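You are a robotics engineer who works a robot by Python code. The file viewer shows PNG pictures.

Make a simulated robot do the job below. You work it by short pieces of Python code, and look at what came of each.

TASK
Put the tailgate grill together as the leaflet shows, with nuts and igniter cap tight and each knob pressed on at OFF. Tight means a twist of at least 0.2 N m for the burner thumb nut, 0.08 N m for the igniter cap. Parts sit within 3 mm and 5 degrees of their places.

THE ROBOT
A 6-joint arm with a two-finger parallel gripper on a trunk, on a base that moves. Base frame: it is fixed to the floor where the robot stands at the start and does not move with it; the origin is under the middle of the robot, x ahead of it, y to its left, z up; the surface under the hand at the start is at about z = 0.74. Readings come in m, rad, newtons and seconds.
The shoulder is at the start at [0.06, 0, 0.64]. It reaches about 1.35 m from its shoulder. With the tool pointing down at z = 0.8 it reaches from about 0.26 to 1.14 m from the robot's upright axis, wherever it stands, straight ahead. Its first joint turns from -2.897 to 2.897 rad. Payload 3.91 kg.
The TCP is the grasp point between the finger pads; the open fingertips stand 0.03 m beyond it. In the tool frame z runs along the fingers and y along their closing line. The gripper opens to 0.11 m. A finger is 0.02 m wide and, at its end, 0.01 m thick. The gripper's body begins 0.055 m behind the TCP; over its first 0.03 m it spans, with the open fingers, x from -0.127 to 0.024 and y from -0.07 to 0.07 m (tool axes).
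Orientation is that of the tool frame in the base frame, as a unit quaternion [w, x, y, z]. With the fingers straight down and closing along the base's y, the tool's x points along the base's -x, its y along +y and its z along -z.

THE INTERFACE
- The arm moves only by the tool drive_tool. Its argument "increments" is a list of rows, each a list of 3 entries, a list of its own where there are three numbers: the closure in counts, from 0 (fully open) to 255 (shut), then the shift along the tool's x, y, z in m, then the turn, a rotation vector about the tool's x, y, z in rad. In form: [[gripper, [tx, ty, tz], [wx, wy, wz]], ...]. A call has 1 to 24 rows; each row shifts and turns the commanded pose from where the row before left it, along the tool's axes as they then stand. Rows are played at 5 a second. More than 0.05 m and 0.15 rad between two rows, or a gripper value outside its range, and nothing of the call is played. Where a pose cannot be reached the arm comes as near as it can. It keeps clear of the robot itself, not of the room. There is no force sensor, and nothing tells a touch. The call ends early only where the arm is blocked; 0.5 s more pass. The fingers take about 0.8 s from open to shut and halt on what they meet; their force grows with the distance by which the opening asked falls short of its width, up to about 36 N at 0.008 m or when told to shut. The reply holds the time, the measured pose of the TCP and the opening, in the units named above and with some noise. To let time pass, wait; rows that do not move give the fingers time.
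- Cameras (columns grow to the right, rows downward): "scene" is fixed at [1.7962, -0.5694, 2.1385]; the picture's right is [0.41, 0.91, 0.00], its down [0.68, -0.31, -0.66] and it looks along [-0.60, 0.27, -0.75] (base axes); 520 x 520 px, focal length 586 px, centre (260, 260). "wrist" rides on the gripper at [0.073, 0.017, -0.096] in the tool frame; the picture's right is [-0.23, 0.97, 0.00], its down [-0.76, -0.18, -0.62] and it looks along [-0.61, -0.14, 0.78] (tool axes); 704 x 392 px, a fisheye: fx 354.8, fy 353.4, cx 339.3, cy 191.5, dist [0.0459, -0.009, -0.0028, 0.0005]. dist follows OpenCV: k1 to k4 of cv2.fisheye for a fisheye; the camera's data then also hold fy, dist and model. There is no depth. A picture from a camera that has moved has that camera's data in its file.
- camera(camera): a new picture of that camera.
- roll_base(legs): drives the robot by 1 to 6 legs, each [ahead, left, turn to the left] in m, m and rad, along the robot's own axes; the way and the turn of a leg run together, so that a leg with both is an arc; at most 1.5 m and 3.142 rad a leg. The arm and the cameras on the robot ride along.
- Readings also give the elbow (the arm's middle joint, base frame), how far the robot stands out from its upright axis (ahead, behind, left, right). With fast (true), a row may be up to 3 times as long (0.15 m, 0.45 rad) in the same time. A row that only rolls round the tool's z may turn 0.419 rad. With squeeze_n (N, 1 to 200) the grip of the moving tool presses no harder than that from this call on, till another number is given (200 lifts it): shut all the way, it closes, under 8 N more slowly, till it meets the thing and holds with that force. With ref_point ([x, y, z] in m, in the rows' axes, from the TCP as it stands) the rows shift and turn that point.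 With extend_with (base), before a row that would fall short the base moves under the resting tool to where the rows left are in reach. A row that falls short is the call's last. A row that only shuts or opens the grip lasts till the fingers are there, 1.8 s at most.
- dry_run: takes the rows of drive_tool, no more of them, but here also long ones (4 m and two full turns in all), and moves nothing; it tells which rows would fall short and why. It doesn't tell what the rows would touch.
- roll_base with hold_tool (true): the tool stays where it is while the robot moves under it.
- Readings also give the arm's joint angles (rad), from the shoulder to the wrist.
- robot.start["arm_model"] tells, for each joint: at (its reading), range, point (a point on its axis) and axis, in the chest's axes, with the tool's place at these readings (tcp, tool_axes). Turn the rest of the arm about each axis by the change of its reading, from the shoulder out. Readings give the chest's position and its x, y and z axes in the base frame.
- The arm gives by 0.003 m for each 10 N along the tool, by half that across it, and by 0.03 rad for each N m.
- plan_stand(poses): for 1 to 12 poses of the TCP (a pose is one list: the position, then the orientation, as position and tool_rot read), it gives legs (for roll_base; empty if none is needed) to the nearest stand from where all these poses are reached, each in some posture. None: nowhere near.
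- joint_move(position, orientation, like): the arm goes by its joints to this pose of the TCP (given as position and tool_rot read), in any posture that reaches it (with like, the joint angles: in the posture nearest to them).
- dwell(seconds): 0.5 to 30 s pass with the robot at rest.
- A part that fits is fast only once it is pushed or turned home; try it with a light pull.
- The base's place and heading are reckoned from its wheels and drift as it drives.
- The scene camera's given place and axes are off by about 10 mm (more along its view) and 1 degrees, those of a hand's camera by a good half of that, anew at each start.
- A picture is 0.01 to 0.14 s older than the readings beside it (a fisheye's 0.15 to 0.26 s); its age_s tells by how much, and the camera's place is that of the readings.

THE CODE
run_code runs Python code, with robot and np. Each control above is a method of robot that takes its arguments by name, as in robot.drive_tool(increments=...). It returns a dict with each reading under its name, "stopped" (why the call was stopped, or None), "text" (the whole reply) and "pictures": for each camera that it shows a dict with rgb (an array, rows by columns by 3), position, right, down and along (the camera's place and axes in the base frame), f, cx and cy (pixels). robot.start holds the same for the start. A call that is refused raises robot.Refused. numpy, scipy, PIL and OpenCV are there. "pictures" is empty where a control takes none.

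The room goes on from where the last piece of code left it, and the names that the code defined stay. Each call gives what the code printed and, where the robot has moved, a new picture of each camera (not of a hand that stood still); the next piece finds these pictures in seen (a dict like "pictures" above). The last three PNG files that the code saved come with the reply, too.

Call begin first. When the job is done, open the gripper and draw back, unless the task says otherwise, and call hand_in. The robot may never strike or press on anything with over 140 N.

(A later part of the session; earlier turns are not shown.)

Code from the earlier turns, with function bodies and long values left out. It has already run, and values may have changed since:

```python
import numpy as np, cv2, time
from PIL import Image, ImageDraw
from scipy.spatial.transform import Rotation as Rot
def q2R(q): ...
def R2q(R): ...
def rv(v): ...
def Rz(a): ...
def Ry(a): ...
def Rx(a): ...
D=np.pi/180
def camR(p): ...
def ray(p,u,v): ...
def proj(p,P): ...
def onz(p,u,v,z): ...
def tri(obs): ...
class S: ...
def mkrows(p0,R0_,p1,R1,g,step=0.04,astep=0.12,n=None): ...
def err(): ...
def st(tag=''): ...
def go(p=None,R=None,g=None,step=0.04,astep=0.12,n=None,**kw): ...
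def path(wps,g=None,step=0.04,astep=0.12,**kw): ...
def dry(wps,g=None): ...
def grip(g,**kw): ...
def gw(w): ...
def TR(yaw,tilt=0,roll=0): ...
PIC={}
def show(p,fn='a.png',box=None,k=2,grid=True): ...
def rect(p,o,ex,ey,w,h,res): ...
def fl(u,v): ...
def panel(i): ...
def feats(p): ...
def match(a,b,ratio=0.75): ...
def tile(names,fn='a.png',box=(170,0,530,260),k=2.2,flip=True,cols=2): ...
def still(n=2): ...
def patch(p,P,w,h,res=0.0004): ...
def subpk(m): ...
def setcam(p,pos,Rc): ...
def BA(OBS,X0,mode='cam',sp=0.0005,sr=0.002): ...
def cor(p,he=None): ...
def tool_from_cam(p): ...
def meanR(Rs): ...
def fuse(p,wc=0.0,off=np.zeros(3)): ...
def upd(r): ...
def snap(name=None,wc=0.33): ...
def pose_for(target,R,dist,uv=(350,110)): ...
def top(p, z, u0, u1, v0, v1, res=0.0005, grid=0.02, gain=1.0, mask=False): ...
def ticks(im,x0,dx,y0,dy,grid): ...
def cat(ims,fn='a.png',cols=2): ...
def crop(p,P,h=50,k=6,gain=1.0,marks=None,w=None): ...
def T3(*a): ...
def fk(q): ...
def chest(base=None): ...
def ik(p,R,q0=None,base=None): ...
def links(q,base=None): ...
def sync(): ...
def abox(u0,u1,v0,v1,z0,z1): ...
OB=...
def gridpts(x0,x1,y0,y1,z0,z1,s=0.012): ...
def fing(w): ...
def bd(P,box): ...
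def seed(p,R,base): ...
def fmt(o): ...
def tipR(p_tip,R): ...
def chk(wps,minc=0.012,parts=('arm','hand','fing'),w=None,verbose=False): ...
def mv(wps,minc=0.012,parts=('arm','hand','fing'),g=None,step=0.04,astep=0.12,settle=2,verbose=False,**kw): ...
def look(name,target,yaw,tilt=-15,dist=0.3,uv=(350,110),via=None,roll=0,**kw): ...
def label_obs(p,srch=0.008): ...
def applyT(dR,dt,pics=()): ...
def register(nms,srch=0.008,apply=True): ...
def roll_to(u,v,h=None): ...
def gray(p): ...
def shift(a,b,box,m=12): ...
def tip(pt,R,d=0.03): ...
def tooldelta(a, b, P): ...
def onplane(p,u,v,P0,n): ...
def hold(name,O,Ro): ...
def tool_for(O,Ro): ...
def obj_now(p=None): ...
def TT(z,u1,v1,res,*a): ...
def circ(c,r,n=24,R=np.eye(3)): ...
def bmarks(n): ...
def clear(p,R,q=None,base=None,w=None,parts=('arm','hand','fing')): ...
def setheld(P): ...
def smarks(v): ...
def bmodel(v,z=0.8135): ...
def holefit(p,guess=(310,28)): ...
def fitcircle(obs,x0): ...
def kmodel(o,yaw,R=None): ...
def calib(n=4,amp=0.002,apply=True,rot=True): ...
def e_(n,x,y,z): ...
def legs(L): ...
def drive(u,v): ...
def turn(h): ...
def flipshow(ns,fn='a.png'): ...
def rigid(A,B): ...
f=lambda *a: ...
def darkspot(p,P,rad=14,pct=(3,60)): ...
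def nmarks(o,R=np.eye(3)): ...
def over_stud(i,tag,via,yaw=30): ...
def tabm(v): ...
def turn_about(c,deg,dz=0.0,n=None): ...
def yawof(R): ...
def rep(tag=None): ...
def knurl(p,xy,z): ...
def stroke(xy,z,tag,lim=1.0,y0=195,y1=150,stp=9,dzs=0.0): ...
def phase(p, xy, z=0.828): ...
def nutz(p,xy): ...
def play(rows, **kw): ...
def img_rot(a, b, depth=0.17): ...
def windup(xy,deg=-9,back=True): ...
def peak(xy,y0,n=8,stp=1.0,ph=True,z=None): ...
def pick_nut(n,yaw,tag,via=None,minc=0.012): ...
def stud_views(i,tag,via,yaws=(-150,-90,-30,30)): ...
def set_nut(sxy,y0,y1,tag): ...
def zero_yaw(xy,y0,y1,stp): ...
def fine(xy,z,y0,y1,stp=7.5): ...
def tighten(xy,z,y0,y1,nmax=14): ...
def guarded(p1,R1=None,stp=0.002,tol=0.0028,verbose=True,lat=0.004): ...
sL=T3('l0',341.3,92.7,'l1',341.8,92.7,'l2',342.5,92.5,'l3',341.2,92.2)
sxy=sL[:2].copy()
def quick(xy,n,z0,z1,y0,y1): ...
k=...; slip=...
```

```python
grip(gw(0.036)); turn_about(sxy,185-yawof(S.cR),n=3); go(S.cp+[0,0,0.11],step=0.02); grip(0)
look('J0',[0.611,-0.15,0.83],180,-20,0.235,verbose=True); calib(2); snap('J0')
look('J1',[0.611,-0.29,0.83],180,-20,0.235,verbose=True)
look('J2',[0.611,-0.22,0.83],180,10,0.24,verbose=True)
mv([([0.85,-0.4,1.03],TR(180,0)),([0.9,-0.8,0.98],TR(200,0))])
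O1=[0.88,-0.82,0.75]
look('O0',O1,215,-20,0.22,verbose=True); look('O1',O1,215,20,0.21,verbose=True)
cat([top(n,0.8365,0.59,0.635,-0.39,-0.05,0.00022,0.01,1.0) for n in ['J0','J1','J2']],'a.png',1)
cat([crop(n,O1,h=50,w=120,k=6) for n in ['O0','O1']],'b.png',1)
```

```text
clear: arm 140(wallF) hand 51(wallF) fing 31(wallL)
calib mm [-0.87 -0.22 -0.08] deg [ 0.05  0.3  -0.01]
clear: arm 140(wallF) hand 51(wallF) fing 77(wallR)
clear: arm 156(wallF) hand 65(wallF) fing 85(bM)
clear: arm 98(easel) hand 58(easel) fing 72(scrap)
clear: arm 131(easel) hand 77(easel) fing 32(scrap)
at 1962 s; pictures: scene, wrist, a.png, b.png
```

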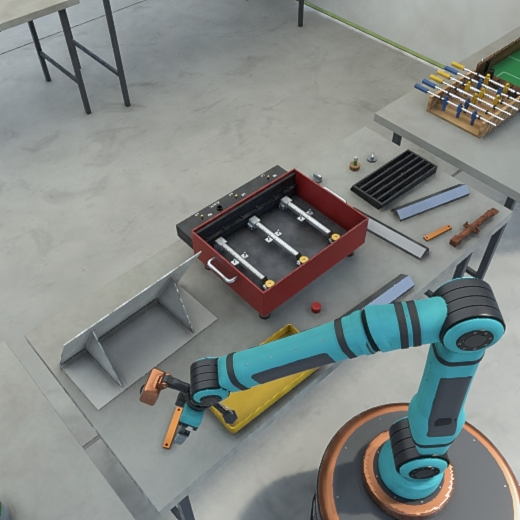

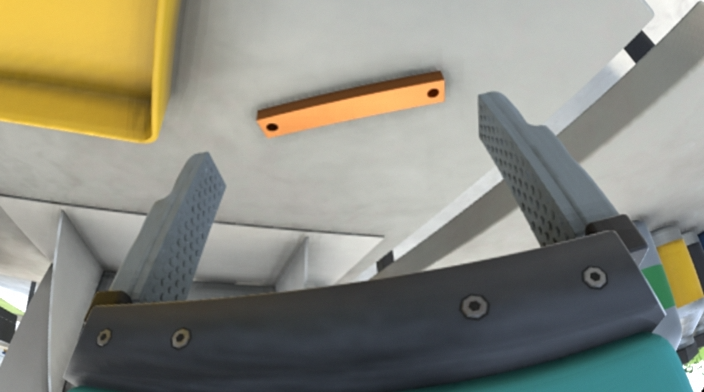

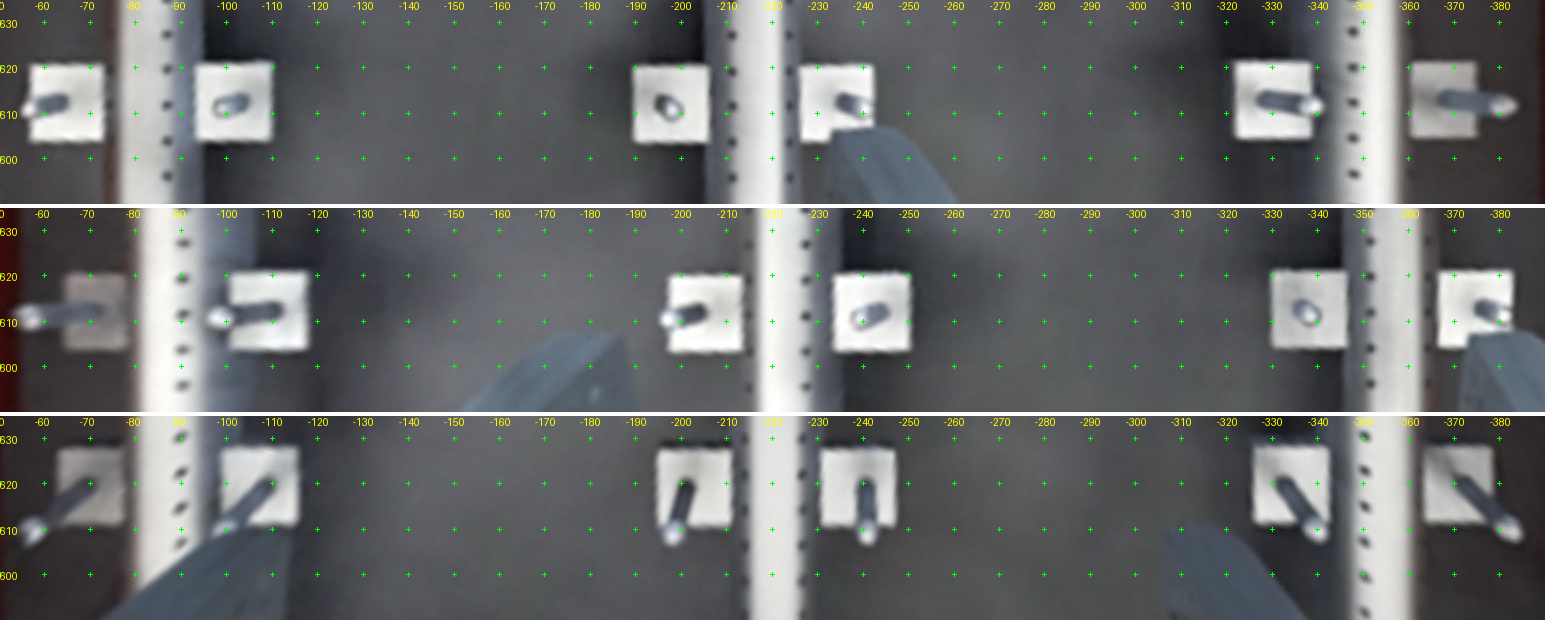

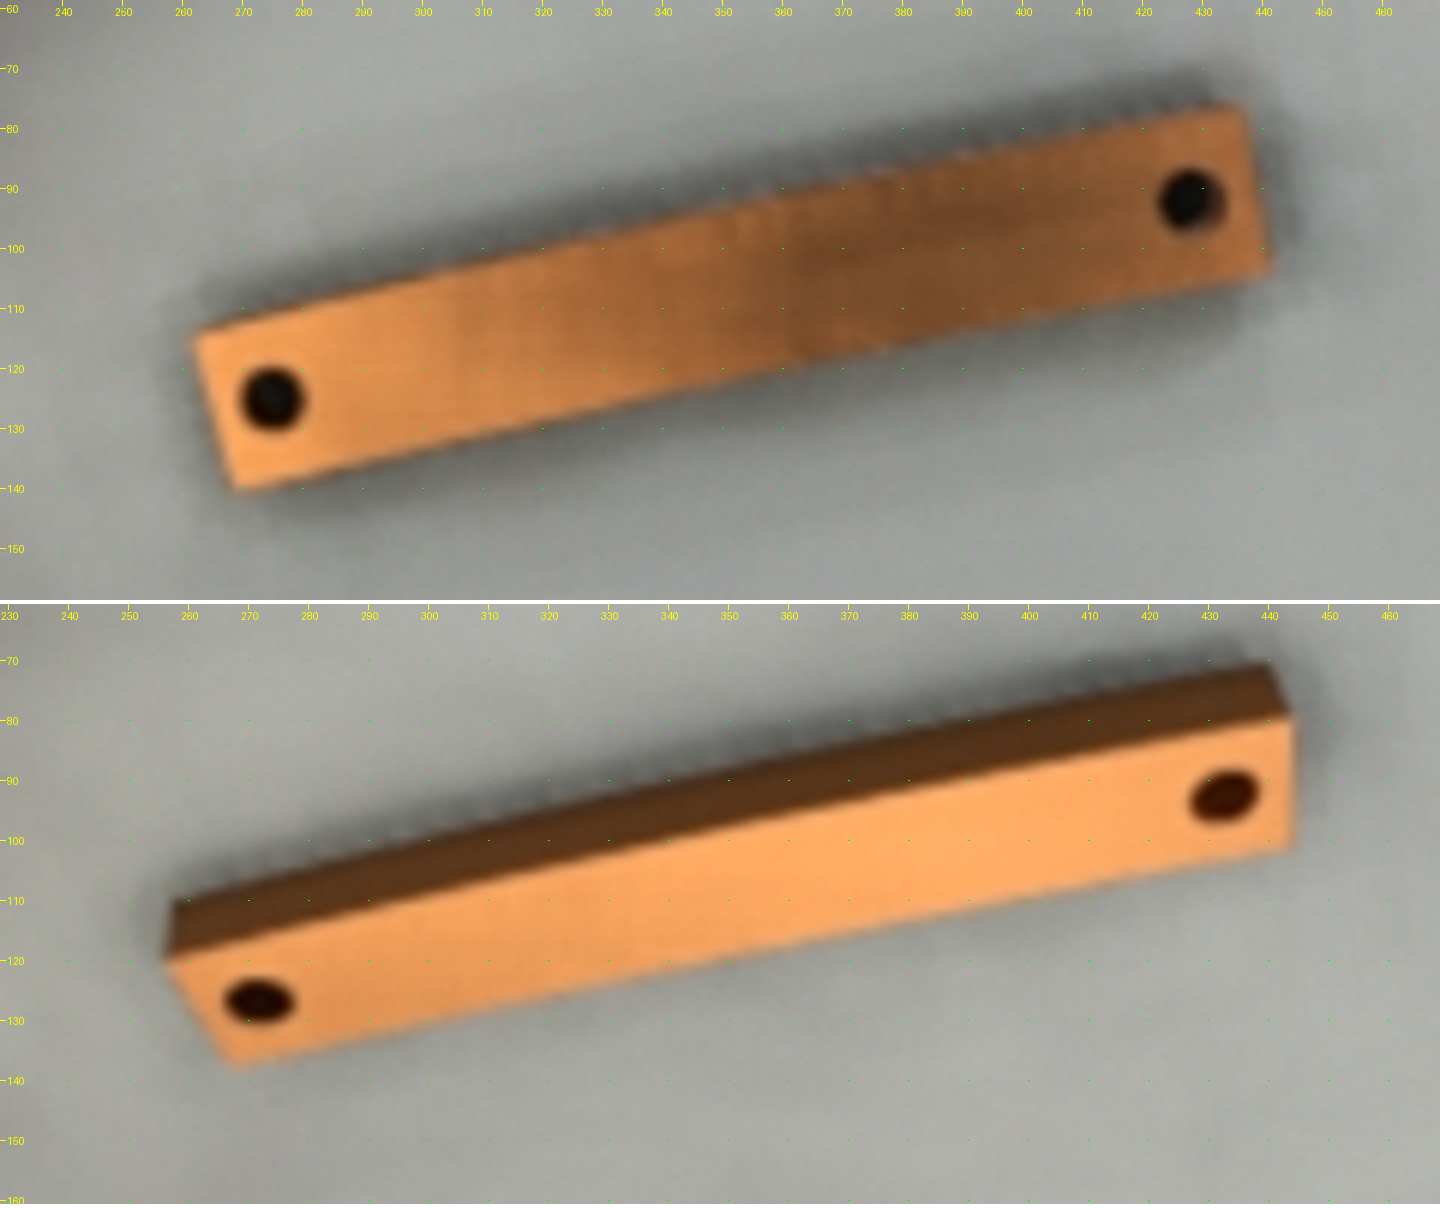

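```python
import inspect
for k,v in OB.items(): print(k, v if not isinstance(v,(tuple,list)) else [np.round(np.array(x),3).tolist() for x in v])
H1=T3('O0',275.1,125.2,'O1',271.8,126.8); H2=T3('O0',428.3,92.2,'O1',432.5,92.6)
print(np.linalg.norm(H1-H2))
for n in ['O0','O1']:
    print(n,PIC[n]['fp'],PIC[n]['position'])
cat([Image.fromarray(PIC['O0']['rgb']),Image.fromarray(PIC['O1']['rgb'])],'a.png',1)
cat([top('O0',0.75,0.82,0.94,-0.89,-0.75,0.00025),top('O1',0.75,0.82,0.94,-0.89,-0.75,0.00025)],'b.png',2)
print([k for k in PIC.keys()])
```

```text
easel [[0.574, -0.728, 0.876], [[0.863, 0.0, 0.505], [0.0, 1.0, 0.0], [-0.505, 0.0, 0.863]], [0.006, 0.212, 0.154]]
gusset [[0.595, -0.73, 0.785], [[1.0, 0.0, 0.0], [0.0, 1.0, 0.0], [0.0, 0.0, 1.0]], [0.065, 0.13, 0.045]]
table [[0.688, -0.222, 0.71], [[1.0, 0.0, 0.0], [0.0, 1.0, 0.0], [0.0, 0.0, 1.0]], [0.342, 0.742, 0.03]]
tabR [[0.695, -1.588, 0.75], [[1.0, 0.0, 0.0], [0.0, 1.0, 0.0], [0.0, 0.0, 1.0]], [0.365, 0.612, 0.05]]
tabL [[0.75, 1.165, 0.75], [[1.0, 0.0, 0.0], [0.0, 1.0, 0.0], [0.0, 0.0, 1.0]], [0.45, 0.635, 0.05]]
wallF [[0.485, -0.22, 0.845], [[1.0, 0.0, 0.0], [0.0, 1.0, 0.0], [0.0, 0.0, 1.0]], [0.007, 0.215, 0.055]]
wallB [[0.796, -0.22, 0.845], [[1.0, 0.0, 0.0], [0.0, 1.0, 0.0], [0.0, 0.0, 1.0]], [0.007, 0.215, 0.055]]
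wallR [[0.64, -0.432, 0.845], [[1.0, 0.0, 0.0], [0.0, 1.0, 0.0], [0.0, 0.0, 1.0]], [0.162, 0.003, 0.055]]
wallL [[0.64, -0.008, 0.845], [[1.0, 0.0, 0.0], [0.0, 1.0, 0.0], [0.0, 0.0, 1.0]], [0.162, 0.002, 0.055]]
floor [[0.641, -0.22, 0.788], [[1.0, 0.0, 0.0], [0.0, 1.0, 0.0], [0.0, 0.0, 1.0]], [0.163, 0.216, 0.009]]
panel [[0.438, -0.22, 0.833], [[1.0, 0.0, 0.0], [0.0, 1.0, 0.0], [0.0, 0.0, 1.0]], [0.04, 0.216, 0.033]]
hR [[0.642, -0.454, 0.869], [[1.0, 0.0, 0.0], [0.0, 1.0, 0.0], [0.0, 0.0, 1.0]], [0.056, 0.018, 0.009]]
hL [[0.642, 0.014, 0.869], [[1.0, 0.0, 0.0], [0.0, 1.0, 0.0], [0.0, 0.0, 1.0]], [0.056, 0.018, 0.009]]
stem0 [[0.434, -0.08, 0.876], [[1.0, 0.0, 0.0], [0.0, 1.0, 0.0], [0.0, 0.0, 1.0]], [0.004, 0.004, 0.011]]
stem1 [[0.434, -0.22, 0.876], [[1.0, 0.0, 0.0], [0.0, 1.0, 0.0], [0.0, 0.0, 1.0]], [0.004, 0.004, 0.011]]
stem2 [[0.434, -0.36, 0.876], [[1.0, 0.0, 0.0], [0.0, 1.0, 0.0], [0.0, 0.0, 1.0]], [0.004, 0.004, 0.011]]
ign [[0.435, -0.29, 0.871], [[1.0, 0.0, 0.0], [0.0, 1.0, 0.0], [0.0, 0.0, 1.0]], [0.01, 0.011, 0.006]]
batt [[0.495, 0.305, 0.772], [[1.0, 0.0, 0.0], [0.0, 1.0, 0.0], [0.0, 0.0, 1.0]], [0.02, 0.02, 0.033]]
ledF [[0.496, -0.22, 0.847], [[1.0, 0.0, 0.0], [0.0, 1.0, 0.0], [0.0, 0.0, 1.0]], [0.007, 0.21, 0.008]]
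ledB [[0.784, -0.22, 0.847], [[1.0, 0.0, 0.0], [0.0, 1.0, 0.0], [0.0, 0.0, 1.0]], [0.006, 0.21, 0.008]]
bL [[0.615, -0.08, 0.816], [[1.0, 0.0, 0.0], [0.0, 1.0, 0.0], [0.0, 0.0, 1.0]], [0.107, 0.011, 0.016]]
bM [[0.615, -0.22, 0.816], [[1.0, 0.0, 0.0], [0.0, 1.0, 0.0], [0.0, 0.0, 1.0]], [0.107, 0.011, 0.016]]
knobS [[0.45, 0.15, 0.754], [[1.0, 0.0, 0.0], [0.0, 1.0, 0.0], [0.0, 0.0, 1.0]], [0.02, 0.02, 0.014]]
scrap [[0.925, -0.548, 0.758], [[1.0, 0.0, 0.0], [0.0, 1.0, 0.0], [0.0, 0.0, 1.0]], [0.075, 0.172, 0.018]]
bR [[0.615, -0.36, 0.816], [[1.0, 0.0, 0.0], [0.0, 1.0, 0.0], [0.0, 0.0, 1.0]], [0.107, 0.011, 0.016]]
[ 852.9 -779.9  749.1] [0.3, 0.3]
[ 909.3 -859.8  748.8] [0.3, 0.4]
0.09782888325943999
O0 [ 0.8684 -0.8275  0.8563] [ 0.9071 -0.8197  0.9679]
O1 [ 0.9218 -0.7905  0.8331] [ 1.0123 -0.7469  0.8956]
['leaf0', 'leaf1', 'L2', 'L1', 'L3', 'L4', 'L8', 'L7', 'L6', 'L5', 'L9', 'L10', 'L11', 'L12', 'G0', 'G1', 'G2', 'C0', 'C1', 'C2', 'C3', 'C4', 'C5', 'C6', 'C7', 'C8', 'C9', 'C10', 'C11', 'C12', 'C13', 'C14', 'C15', 'C16', 'C17', 'C18', 'C19', 'I0', 'I1', 'I2', 'I3', 'I4', 'I5', 'P0', 'P1', 'P2', 'P3', 'P4', 'P5', 'P6', 'P7', 'P8', 'E0', 'E1', 'E2', 'E3', 'R0', 'R1', 'R2', 'F0', 'F1', 'F2', 'F3', 'F4', 'D0', 'D1', 'D2', 'W0', 'W128', 'W200', 'W255', 'D3', 'D4', 'D5', 'D6', 'D7', 'D8', 'D9', 'D10', 'D11', 'D12', 'D13', 'D14', 'B0', 'B1', 'B2', 'B3', 'B4', 'B5', 'B6', 'B7', 'B8', 'B9', 'B10', 'B11', 'A0', 'A1', 'A2', 'A3', 'A5', 'A6', 'A8', 'A9', 'A11', 'K2', 'K1', 'K0', 'K3', 'K4', 'K5', 'K6', 'N0', 'N1', 'N2', 'N3', 'N4', 'N5', 'R3', 'Q0', 'Q1', 'Q3', 'Q5', 'Q6', 'Q8', 'Q9', 'Q11', 'S0', 'S1', 'N6', 'n1a', 'n1b', 'n1c', 'n1d', 'n1e', 'n1f', 'n1g', 'n1h', 'n1i', 'n1t0', 'n1t1', 'n1t2', 'n1t3', 'n1t4', 'n1t5', 's0o', 's0c', 's0e', 's1o', 's1c', 's1e', 's2o', 's2c', 's2e',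 'f0', 'f1', 'f2', 'f3', 'f4', 'f5', 's3o', 's3e', 's4o', 's4e', 's5o', 's5e', 's6o', 's6e', 's7o', 's7e', 's8o', 's8e', 's9o', 's9e', 'n1z', 'n2a', 'n2o', 'n2b', 'n2c', 'm0', 'm1', 'm2', 'm3', 'm4', 'm4t', 'm4r', 'qo', 'qe', 'x0', 'x1', 'fo', 'fe', 'n3p', 'n3a', 'n3o', 'n3b', 'n3c', 'l0', 'l1', 'l2', 'l3', 'l4', 'l4t', 'l4r', 'J0', 'J1', 'J2', 'O0', 'O1']
at 1962 s; pictures: a.png, b.png
```

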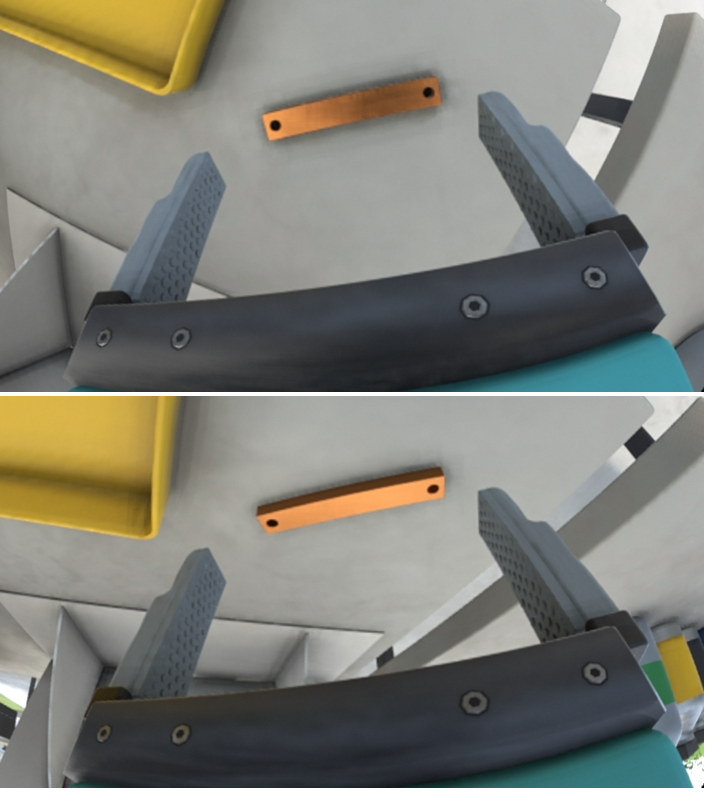

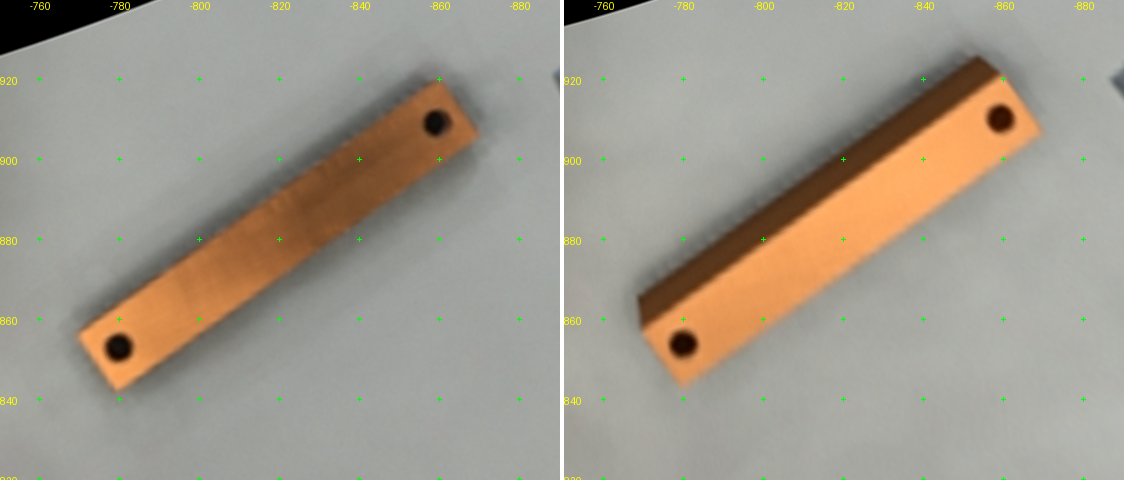

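```python
import os
print([f for f in os.listdir('.') if f.endswith('png')])
cat([Image.fromarray(PIC[n]['rgb']) for n in ['L5','L6','L7','L8','L9','L10']],'a.png',2)
cat([Image.fromarray(PIC[n]['rgb']) for n in ['L11','L12','L1','L2','L3','L4']],'b.png',2)
```

```text
['a.png', 'c.png', 's.png', 'w.png', 'b.png']
at 1962 s; pictures: a.png, b.png
```

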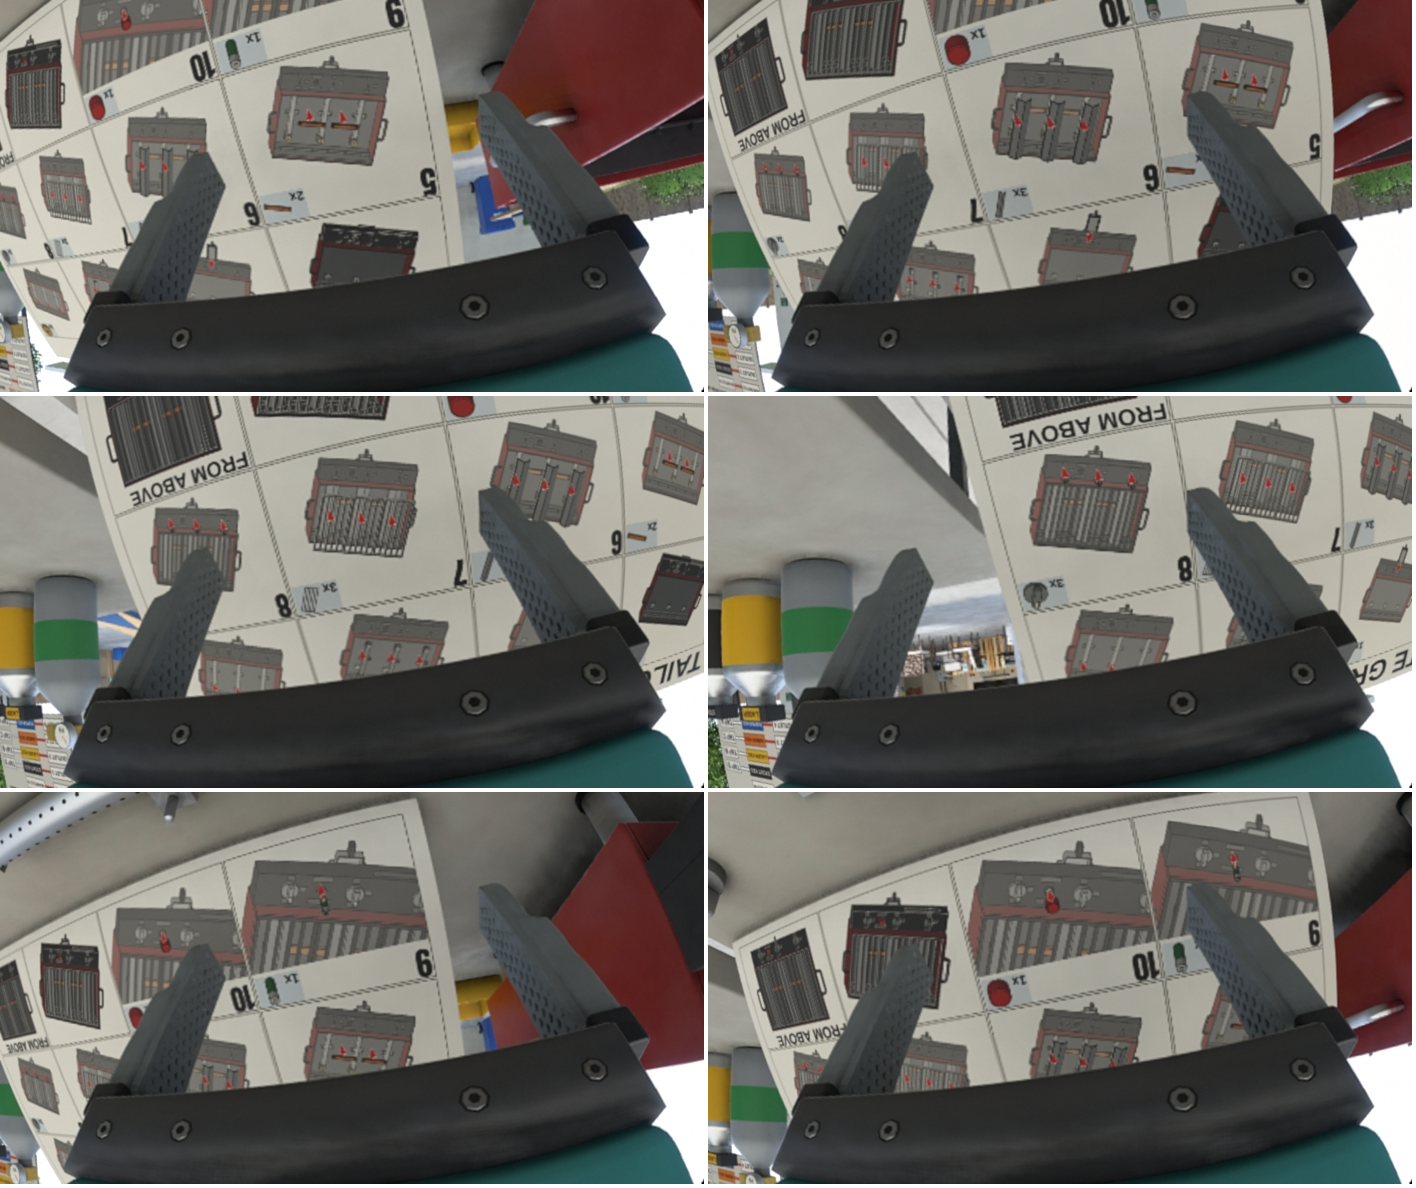

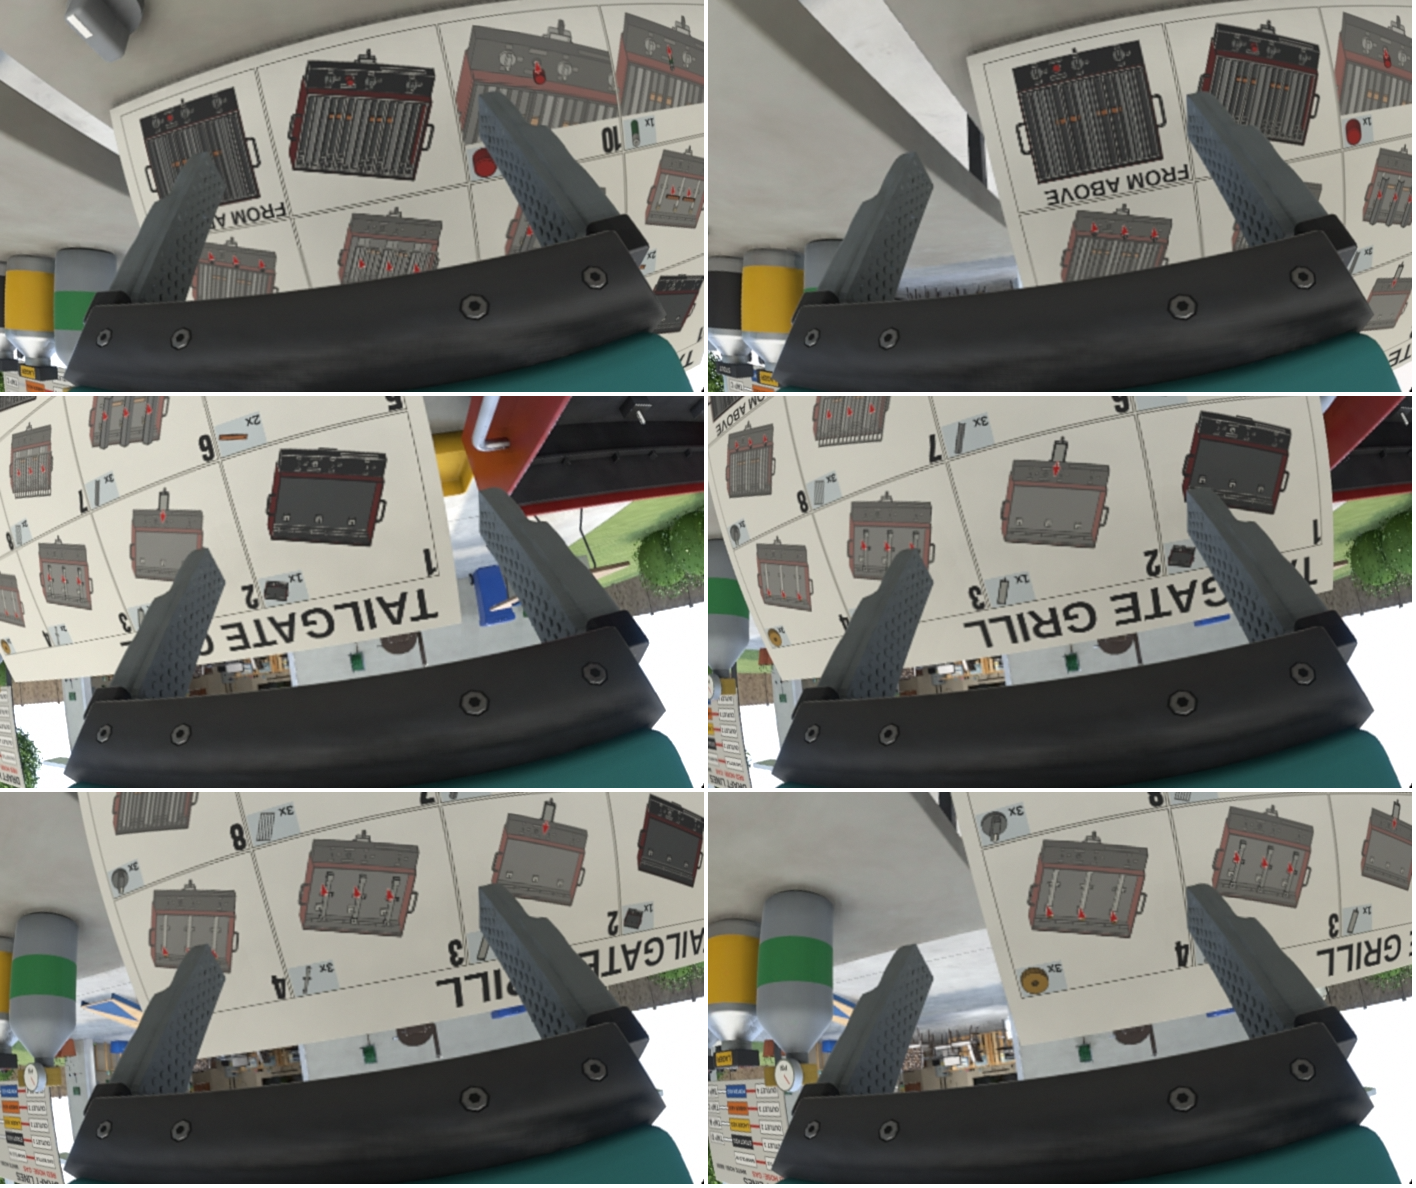

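```python
C1=(H1+H2)/2; d=H1-H2; y1=np.degrees(np.arctan2(d[1],d[0])); print(C1,y1)
Rg=TR(y1)
mv([([0.90,-0.81,0.88],TR(180,5)),([C1[0],C1[1],0.86],TR(150)),([C1[0],C1[1],0.81],Rg)],g=gw(0.04),verbose=True)
calib(4)
p=snap('s1a')
def smodel(O,yaw,z=0.0):
    Q=Rz(yaw*D); P=np.array([[-.055,-.009,0],[.055,-.009,0],[.055,.009,0],[-.055,.009,0],[-.055,-.009,0]])
    P=np.concatenate([np.linspace(P[i],P[i+1],8) for i in range(4)])
    return [O+P@Q.T, circ(O+Q@np.array([0.049,0,0]),0.0035), circ(O+Q@np.array([-0.049,0,0]),0.0035)]
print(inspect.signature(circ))
cat([crop(p,C1,100,4,marks=smodel(C1,y1),w=100)],'a.png',1)
```

```text
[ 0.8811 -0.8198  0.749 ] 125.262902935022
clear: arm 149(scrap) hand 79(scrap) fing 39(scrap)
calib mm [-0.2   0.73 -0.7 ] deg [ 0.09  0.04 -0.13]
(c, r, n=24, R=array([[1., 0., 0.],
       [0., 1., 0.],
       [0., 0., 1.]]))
at 1970 s; pictures: scene, wrist, a.png
```

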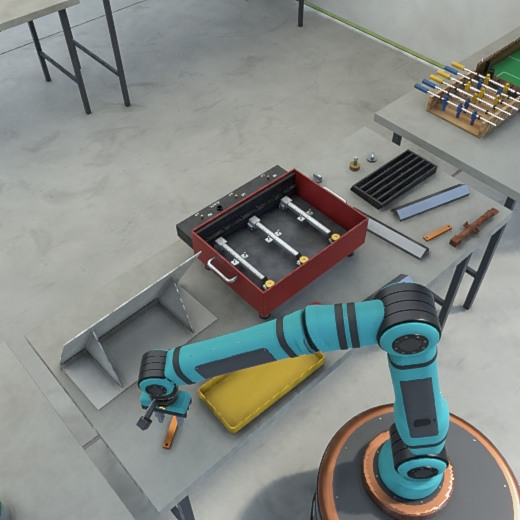

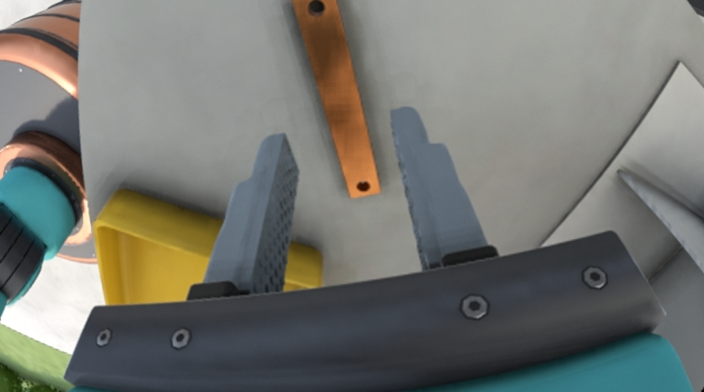

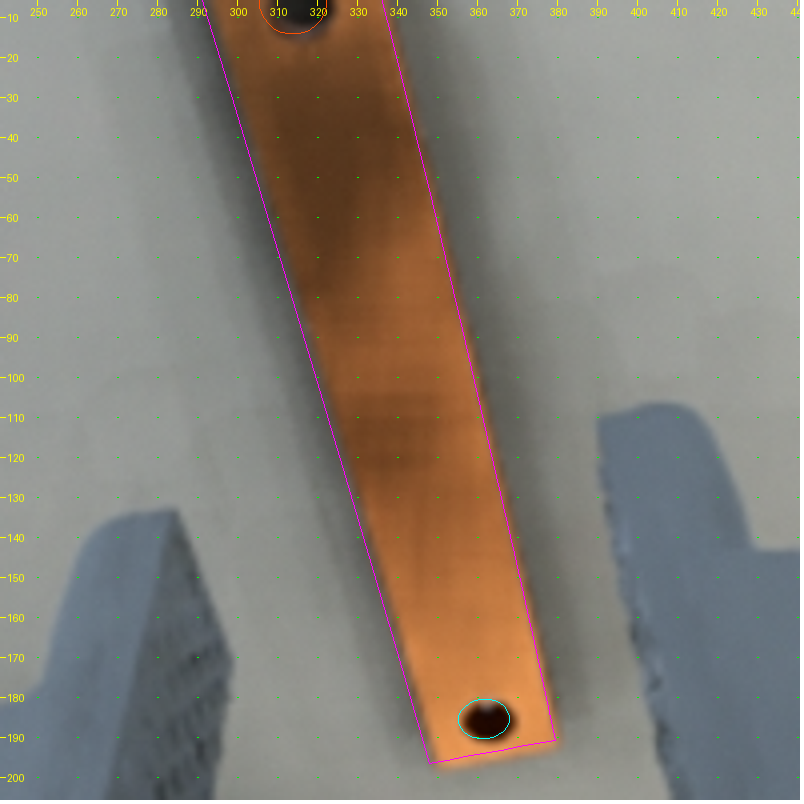

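```python
Ha=onz(p,316.3,7.0,0.749); Hb=onz(p,362.4,186.0,0.749); print(Ha,Hb,(Ha+Hb)/2-C1)
Cg=(C1+(Ha+Hb)/2)/2
go([Cg[0],Cg[1],0.778],Rg,step=0.012); still(1)
hit=guarded([Cg[0],Cg[1],0.7712],stp=0.0035); print(hit)
snap('s1o')
grip(255,squeeze_n=40); still(2); print(S.w)
p=snap('s1c'); print(S.mp-S.cp)
go(S.cp+[0,0,0.02],step=0.008); still(2); p=snap('s1l'); print(S.w)
cat([crop('s1o',(340,100),100,4,marks=smodel(Cg,y1),w=80),crop('s1c',(340,100),100,4,marks=smodel(Cg,y1),w=80),crop('s1l',(340,100),100,4,marks=smodel(Cg+[0,0,0.02],y1),w=80)],'a.png',3)
```

```text
[ 0.9083 -0.8598  0.749 ] [ 0.8523 -0.7796  0.749 ] [-0.0008  0.0001  0.    ]
cmd 880.7 -819.8 774.6 | err 0.7 0.3 -0.5 | rot 0.04 0.02 -0.19 | w 39.9
cmd 880.7 -819.8 771.2 | err -0.3 0.5 0.1 | rot 0.07 0.04 -0.11 | w 39.9
False
0.0168
[ 0.0008  0.0011 -0.0009]
0.0168
at 1976 s; pictures: scene, wrist, a.png
```

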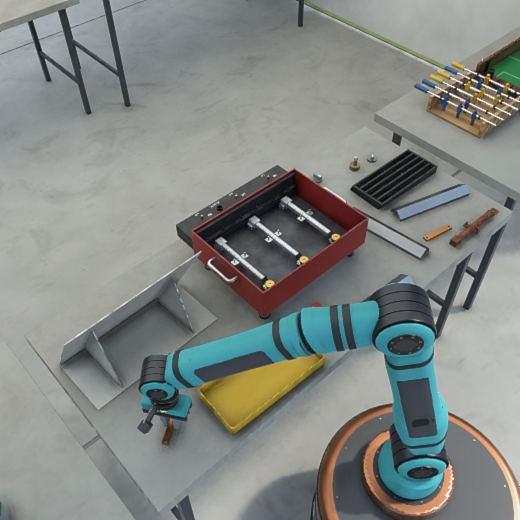

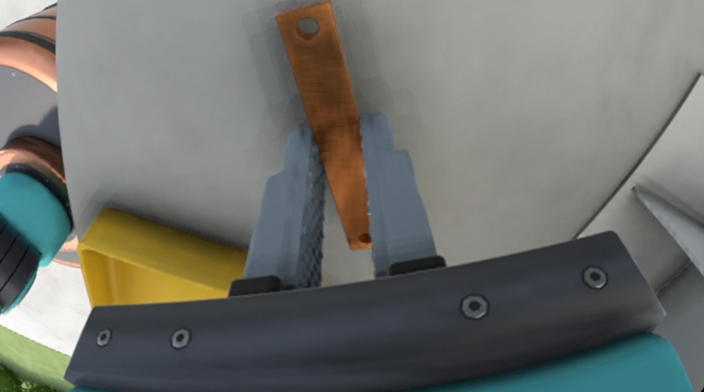

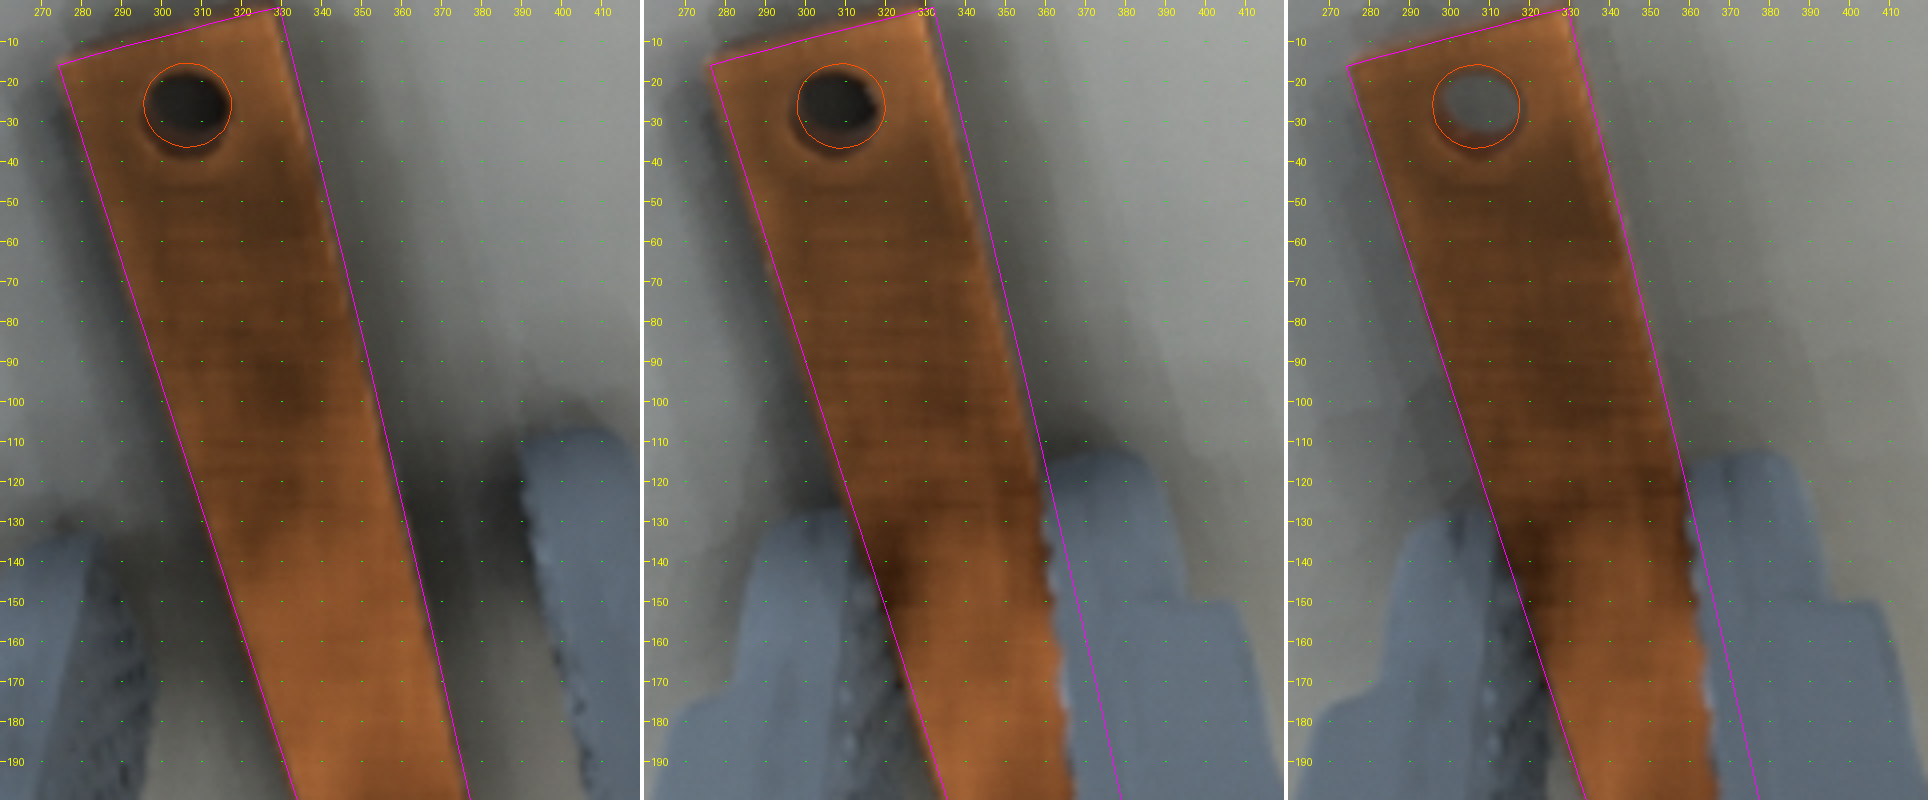

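```python
p=PIC['s1l']; zt=0.0218
def intool(p,u,v,zt):
    P=onplane(p,u,v,p['fp']+p['fR']@np.array([0,0,zt]),p['fR'][:,2]); return p['fR'].T@(P-p['fp'])
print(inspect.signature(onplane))
hn=intool(p,306.2,27.3,zt); hf=intool(p,364.5,238.0,zt); print(hn,hf)
S.ho=np.array([hn[0]-0.049,hn[1],zt]); S.hR=TR(0).T@np.eye(3)
SP=np.array([[x,y,z] for x in np.linspace(-.055,.055,12) for y in (-.009,.009) for z in (0,-0.009)])
setheld(SP)
Tg=np.array([0.6112,-0.2892,0.87])
tp,Rt=tool_for(Tg,Rz(90*D)); print(tp,yawof(Rt))
mv([([S.cp[0],S.cp[1],0.98],S.cR),([0.80,-0.50,1.0],TR(110)),([tp[0],tp[1],1.0],Rt),(tp,Rt)],verbose=True)
calib(4); p=snap('s1h')
pins=[np.array(x) for x in [(0.6110,-0.0990,0.8365),(0.6108,-0.1976,0.8365),(0.6110,-0.2398,0.8365),(0.6114,-0.3386,0.8365)]]
cat([crop(p,pins[3],40,8,marks=[circ(pins[3],0.0025)]),crop(p,pins[2],40,8,marks=[circ(pins[2],0.0025)])],'a.png',2)
```

```text
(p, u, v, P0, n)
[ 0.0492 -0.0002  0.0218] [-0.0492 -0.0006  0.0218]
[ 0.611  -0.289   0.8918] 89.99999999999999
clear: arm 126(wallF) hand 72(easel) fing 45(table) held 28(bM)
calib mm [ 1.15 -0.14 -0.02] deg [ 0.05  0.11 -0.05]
at 1987 s; pictures: scene, wrist, a.png
```

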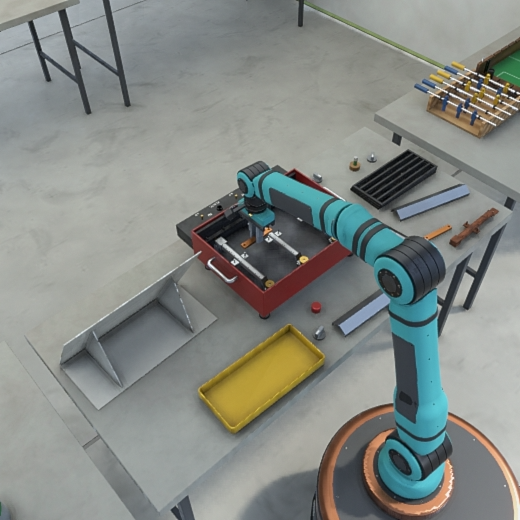

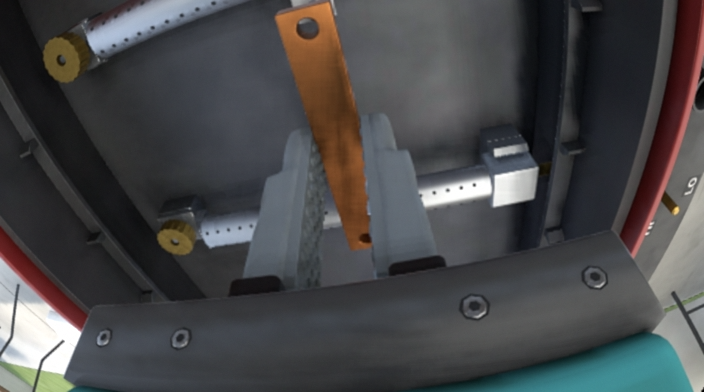

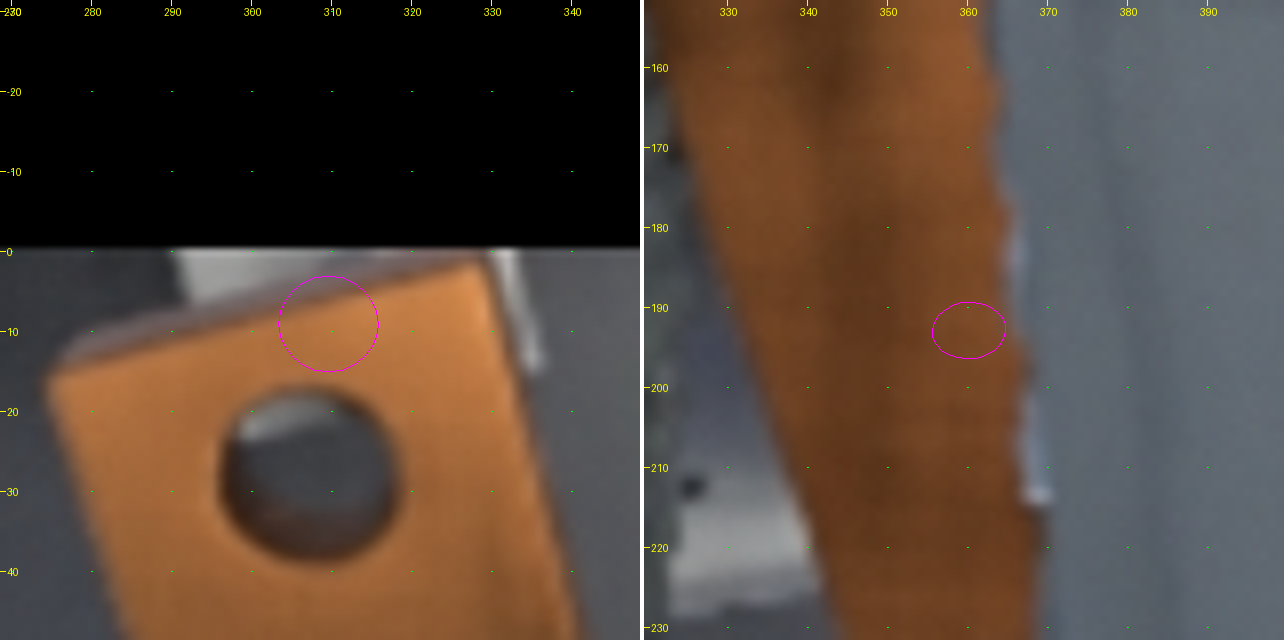

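```python
c0=S.cp.copy()
go(c0+[0.022,-0.012,-0.012],step=0.01); still(2); snap('s1i')
go(c0+[-0.022,-0.012,-0.012],step=0.01); still(2); snap('s1j')
ims=[]
for n in ['s1i','s1j']:
    for k in (3,2): ims.append(crop(n,pins[k],25,12,marks=[circ(pins[k],0.0025),circ(pins[k]-[0,0,0.014],0.0025)]))
cat(ims,'a.png',2)
cat([Image.fromarray(PIC[n]['rgb']) for n in ['s1i','s1j']],'b.png',1)
```

```text
at 1991 s; pictures: scene, wrist, a.png, b.png
```

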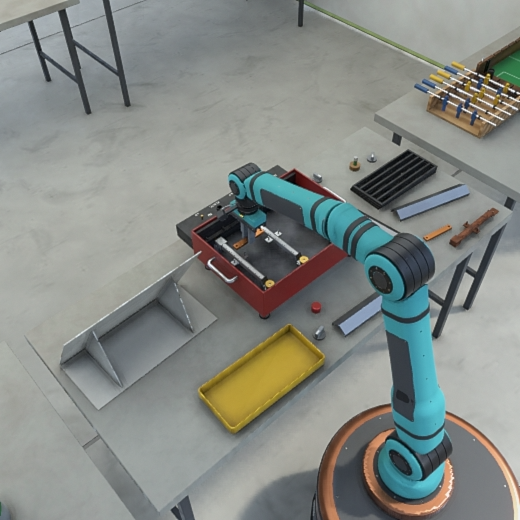

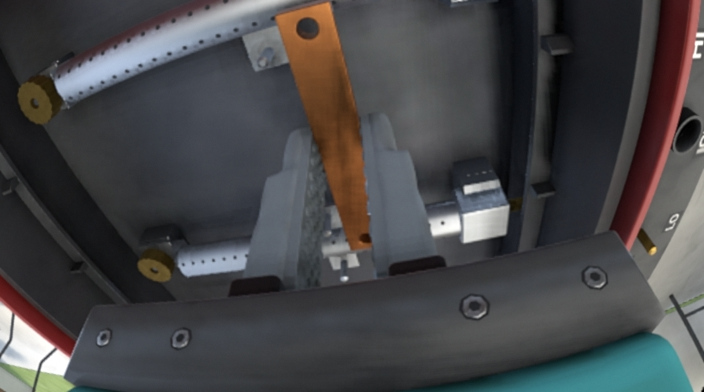

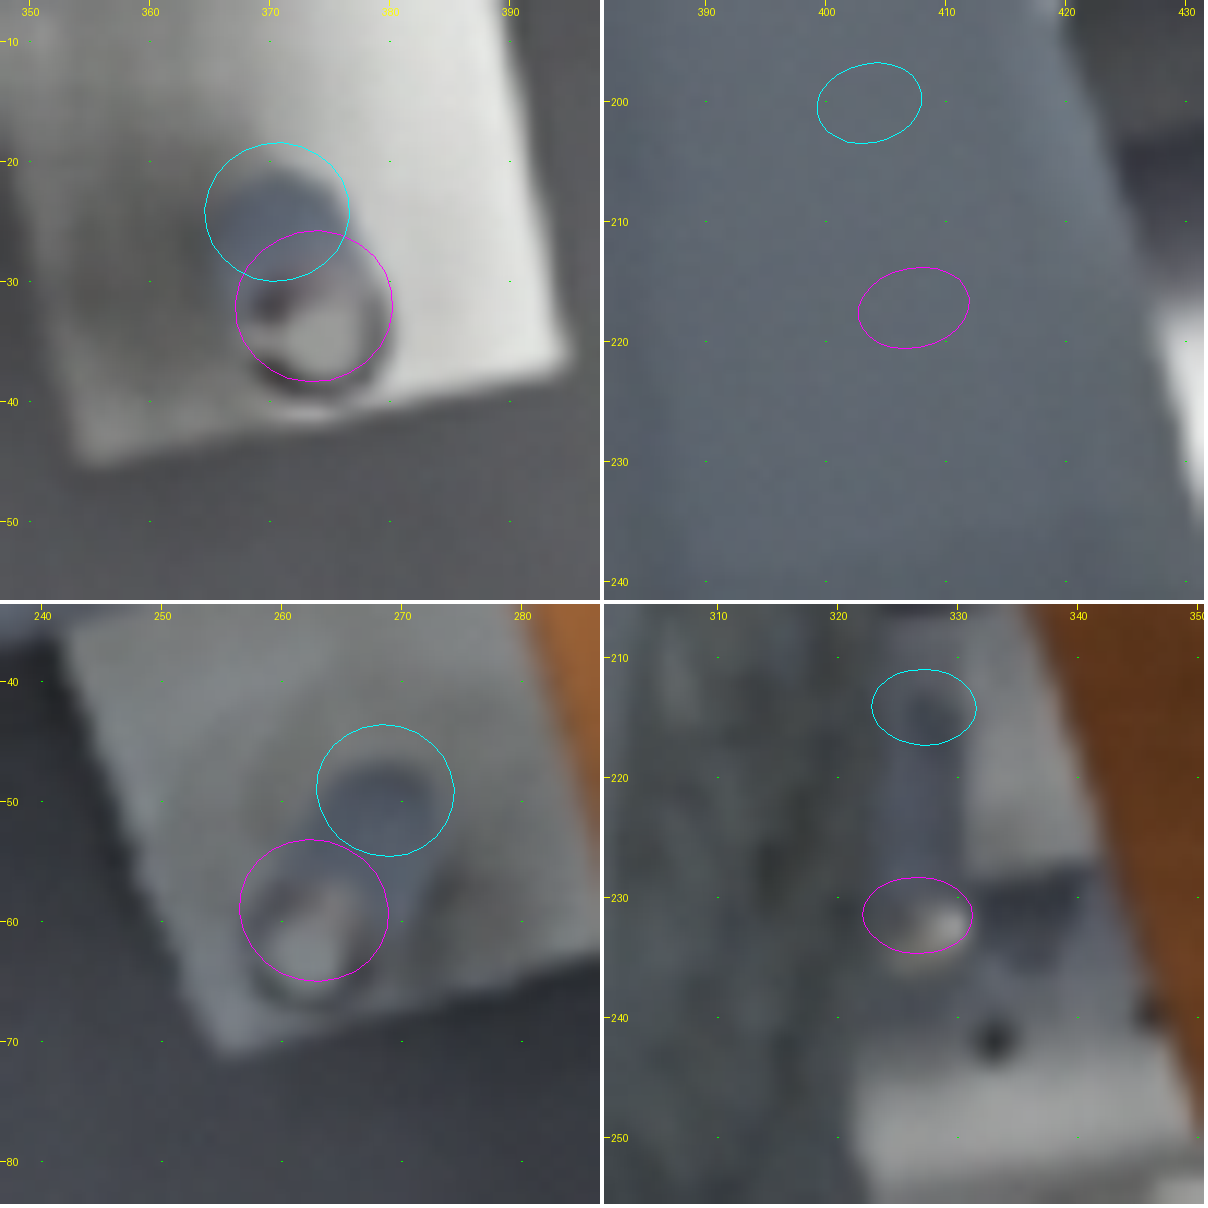

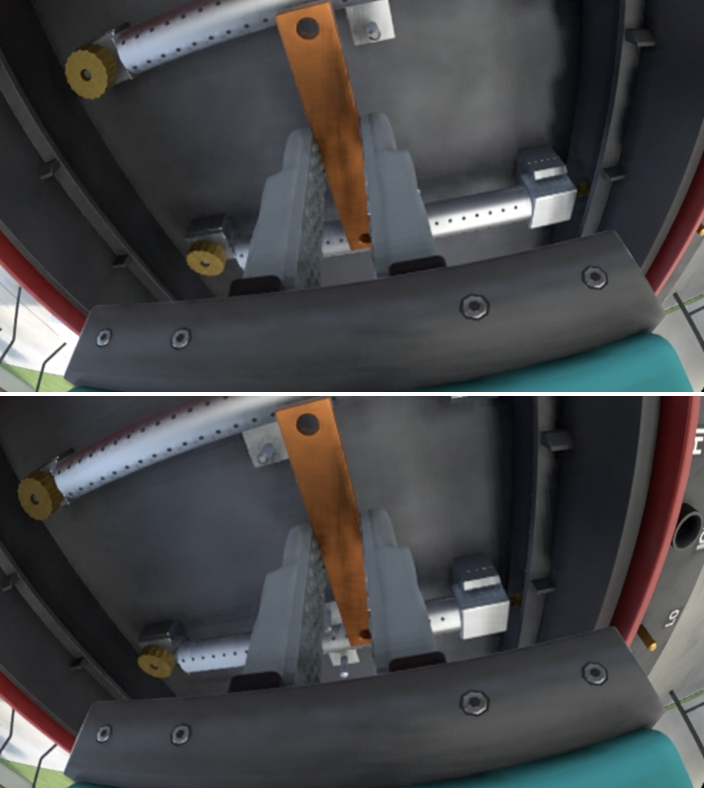

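```python
tp,Rt=tool_for([0.6112,-0.2888,0.851],Rz(90*D))
go(tp+[0,0,0.004],Rt,step=0.01); go(tp); still(1); calib(4); snap('s1k')
hit=guarded(tp-[0,0,0.012],stp=0.002,tol=0.002); snap('s1m'); print(hit,obj_now('s1m')[0])
cat([crop(n,(306,35),35,8) for n in ['s1k','s1m']]+[crop(n,(355,225),35,8) for n in ['s1k','s1m']],'a.png',2)
```

```text
calib mm [-0.07  0.47  0.12] deg [ 0.09  0.11 -0.03]
cmd 611.0 -288.7 871.1 | err 0.9 0.3 -0.6 | rot 0.09 0.10 0.01 | w 16.8
cmd 611.0 -288.7 869.4 | err -0.2 0.1 -0.2 | rot 0.16 0.14 -0.05 | w 16.8
cmd 611.0 -288.7 867.7 | err 1.4 0.8 0.1 | rot 0.12 0.08 -0.03 | w 16.8
cmd 611.0 -288.7 865.9 | err 0.4 -0.3 -0.7 | rot 0.14 0.16 -0.04 | w 16.8
cmd 611.0 -288.7 864.2 | err 0.9 0.4 0.7 | rot 0.09 0.09 -0.05 | w 16.8
cmd 611.0 -288.7 862.5 | err 0.7 -0.4 -0.1 | rot 0.06 0.14 0.01 | w 16.8
cmd 611.0 -288.7 860.8 | err 0.7 0.7 -0.1 | rot 0.11 0.19 -0.03 | w 16.8
False [ 0.6116 -0.2883  0.8389]
at 2004 s; pictures: scene, wrist, a.png
```

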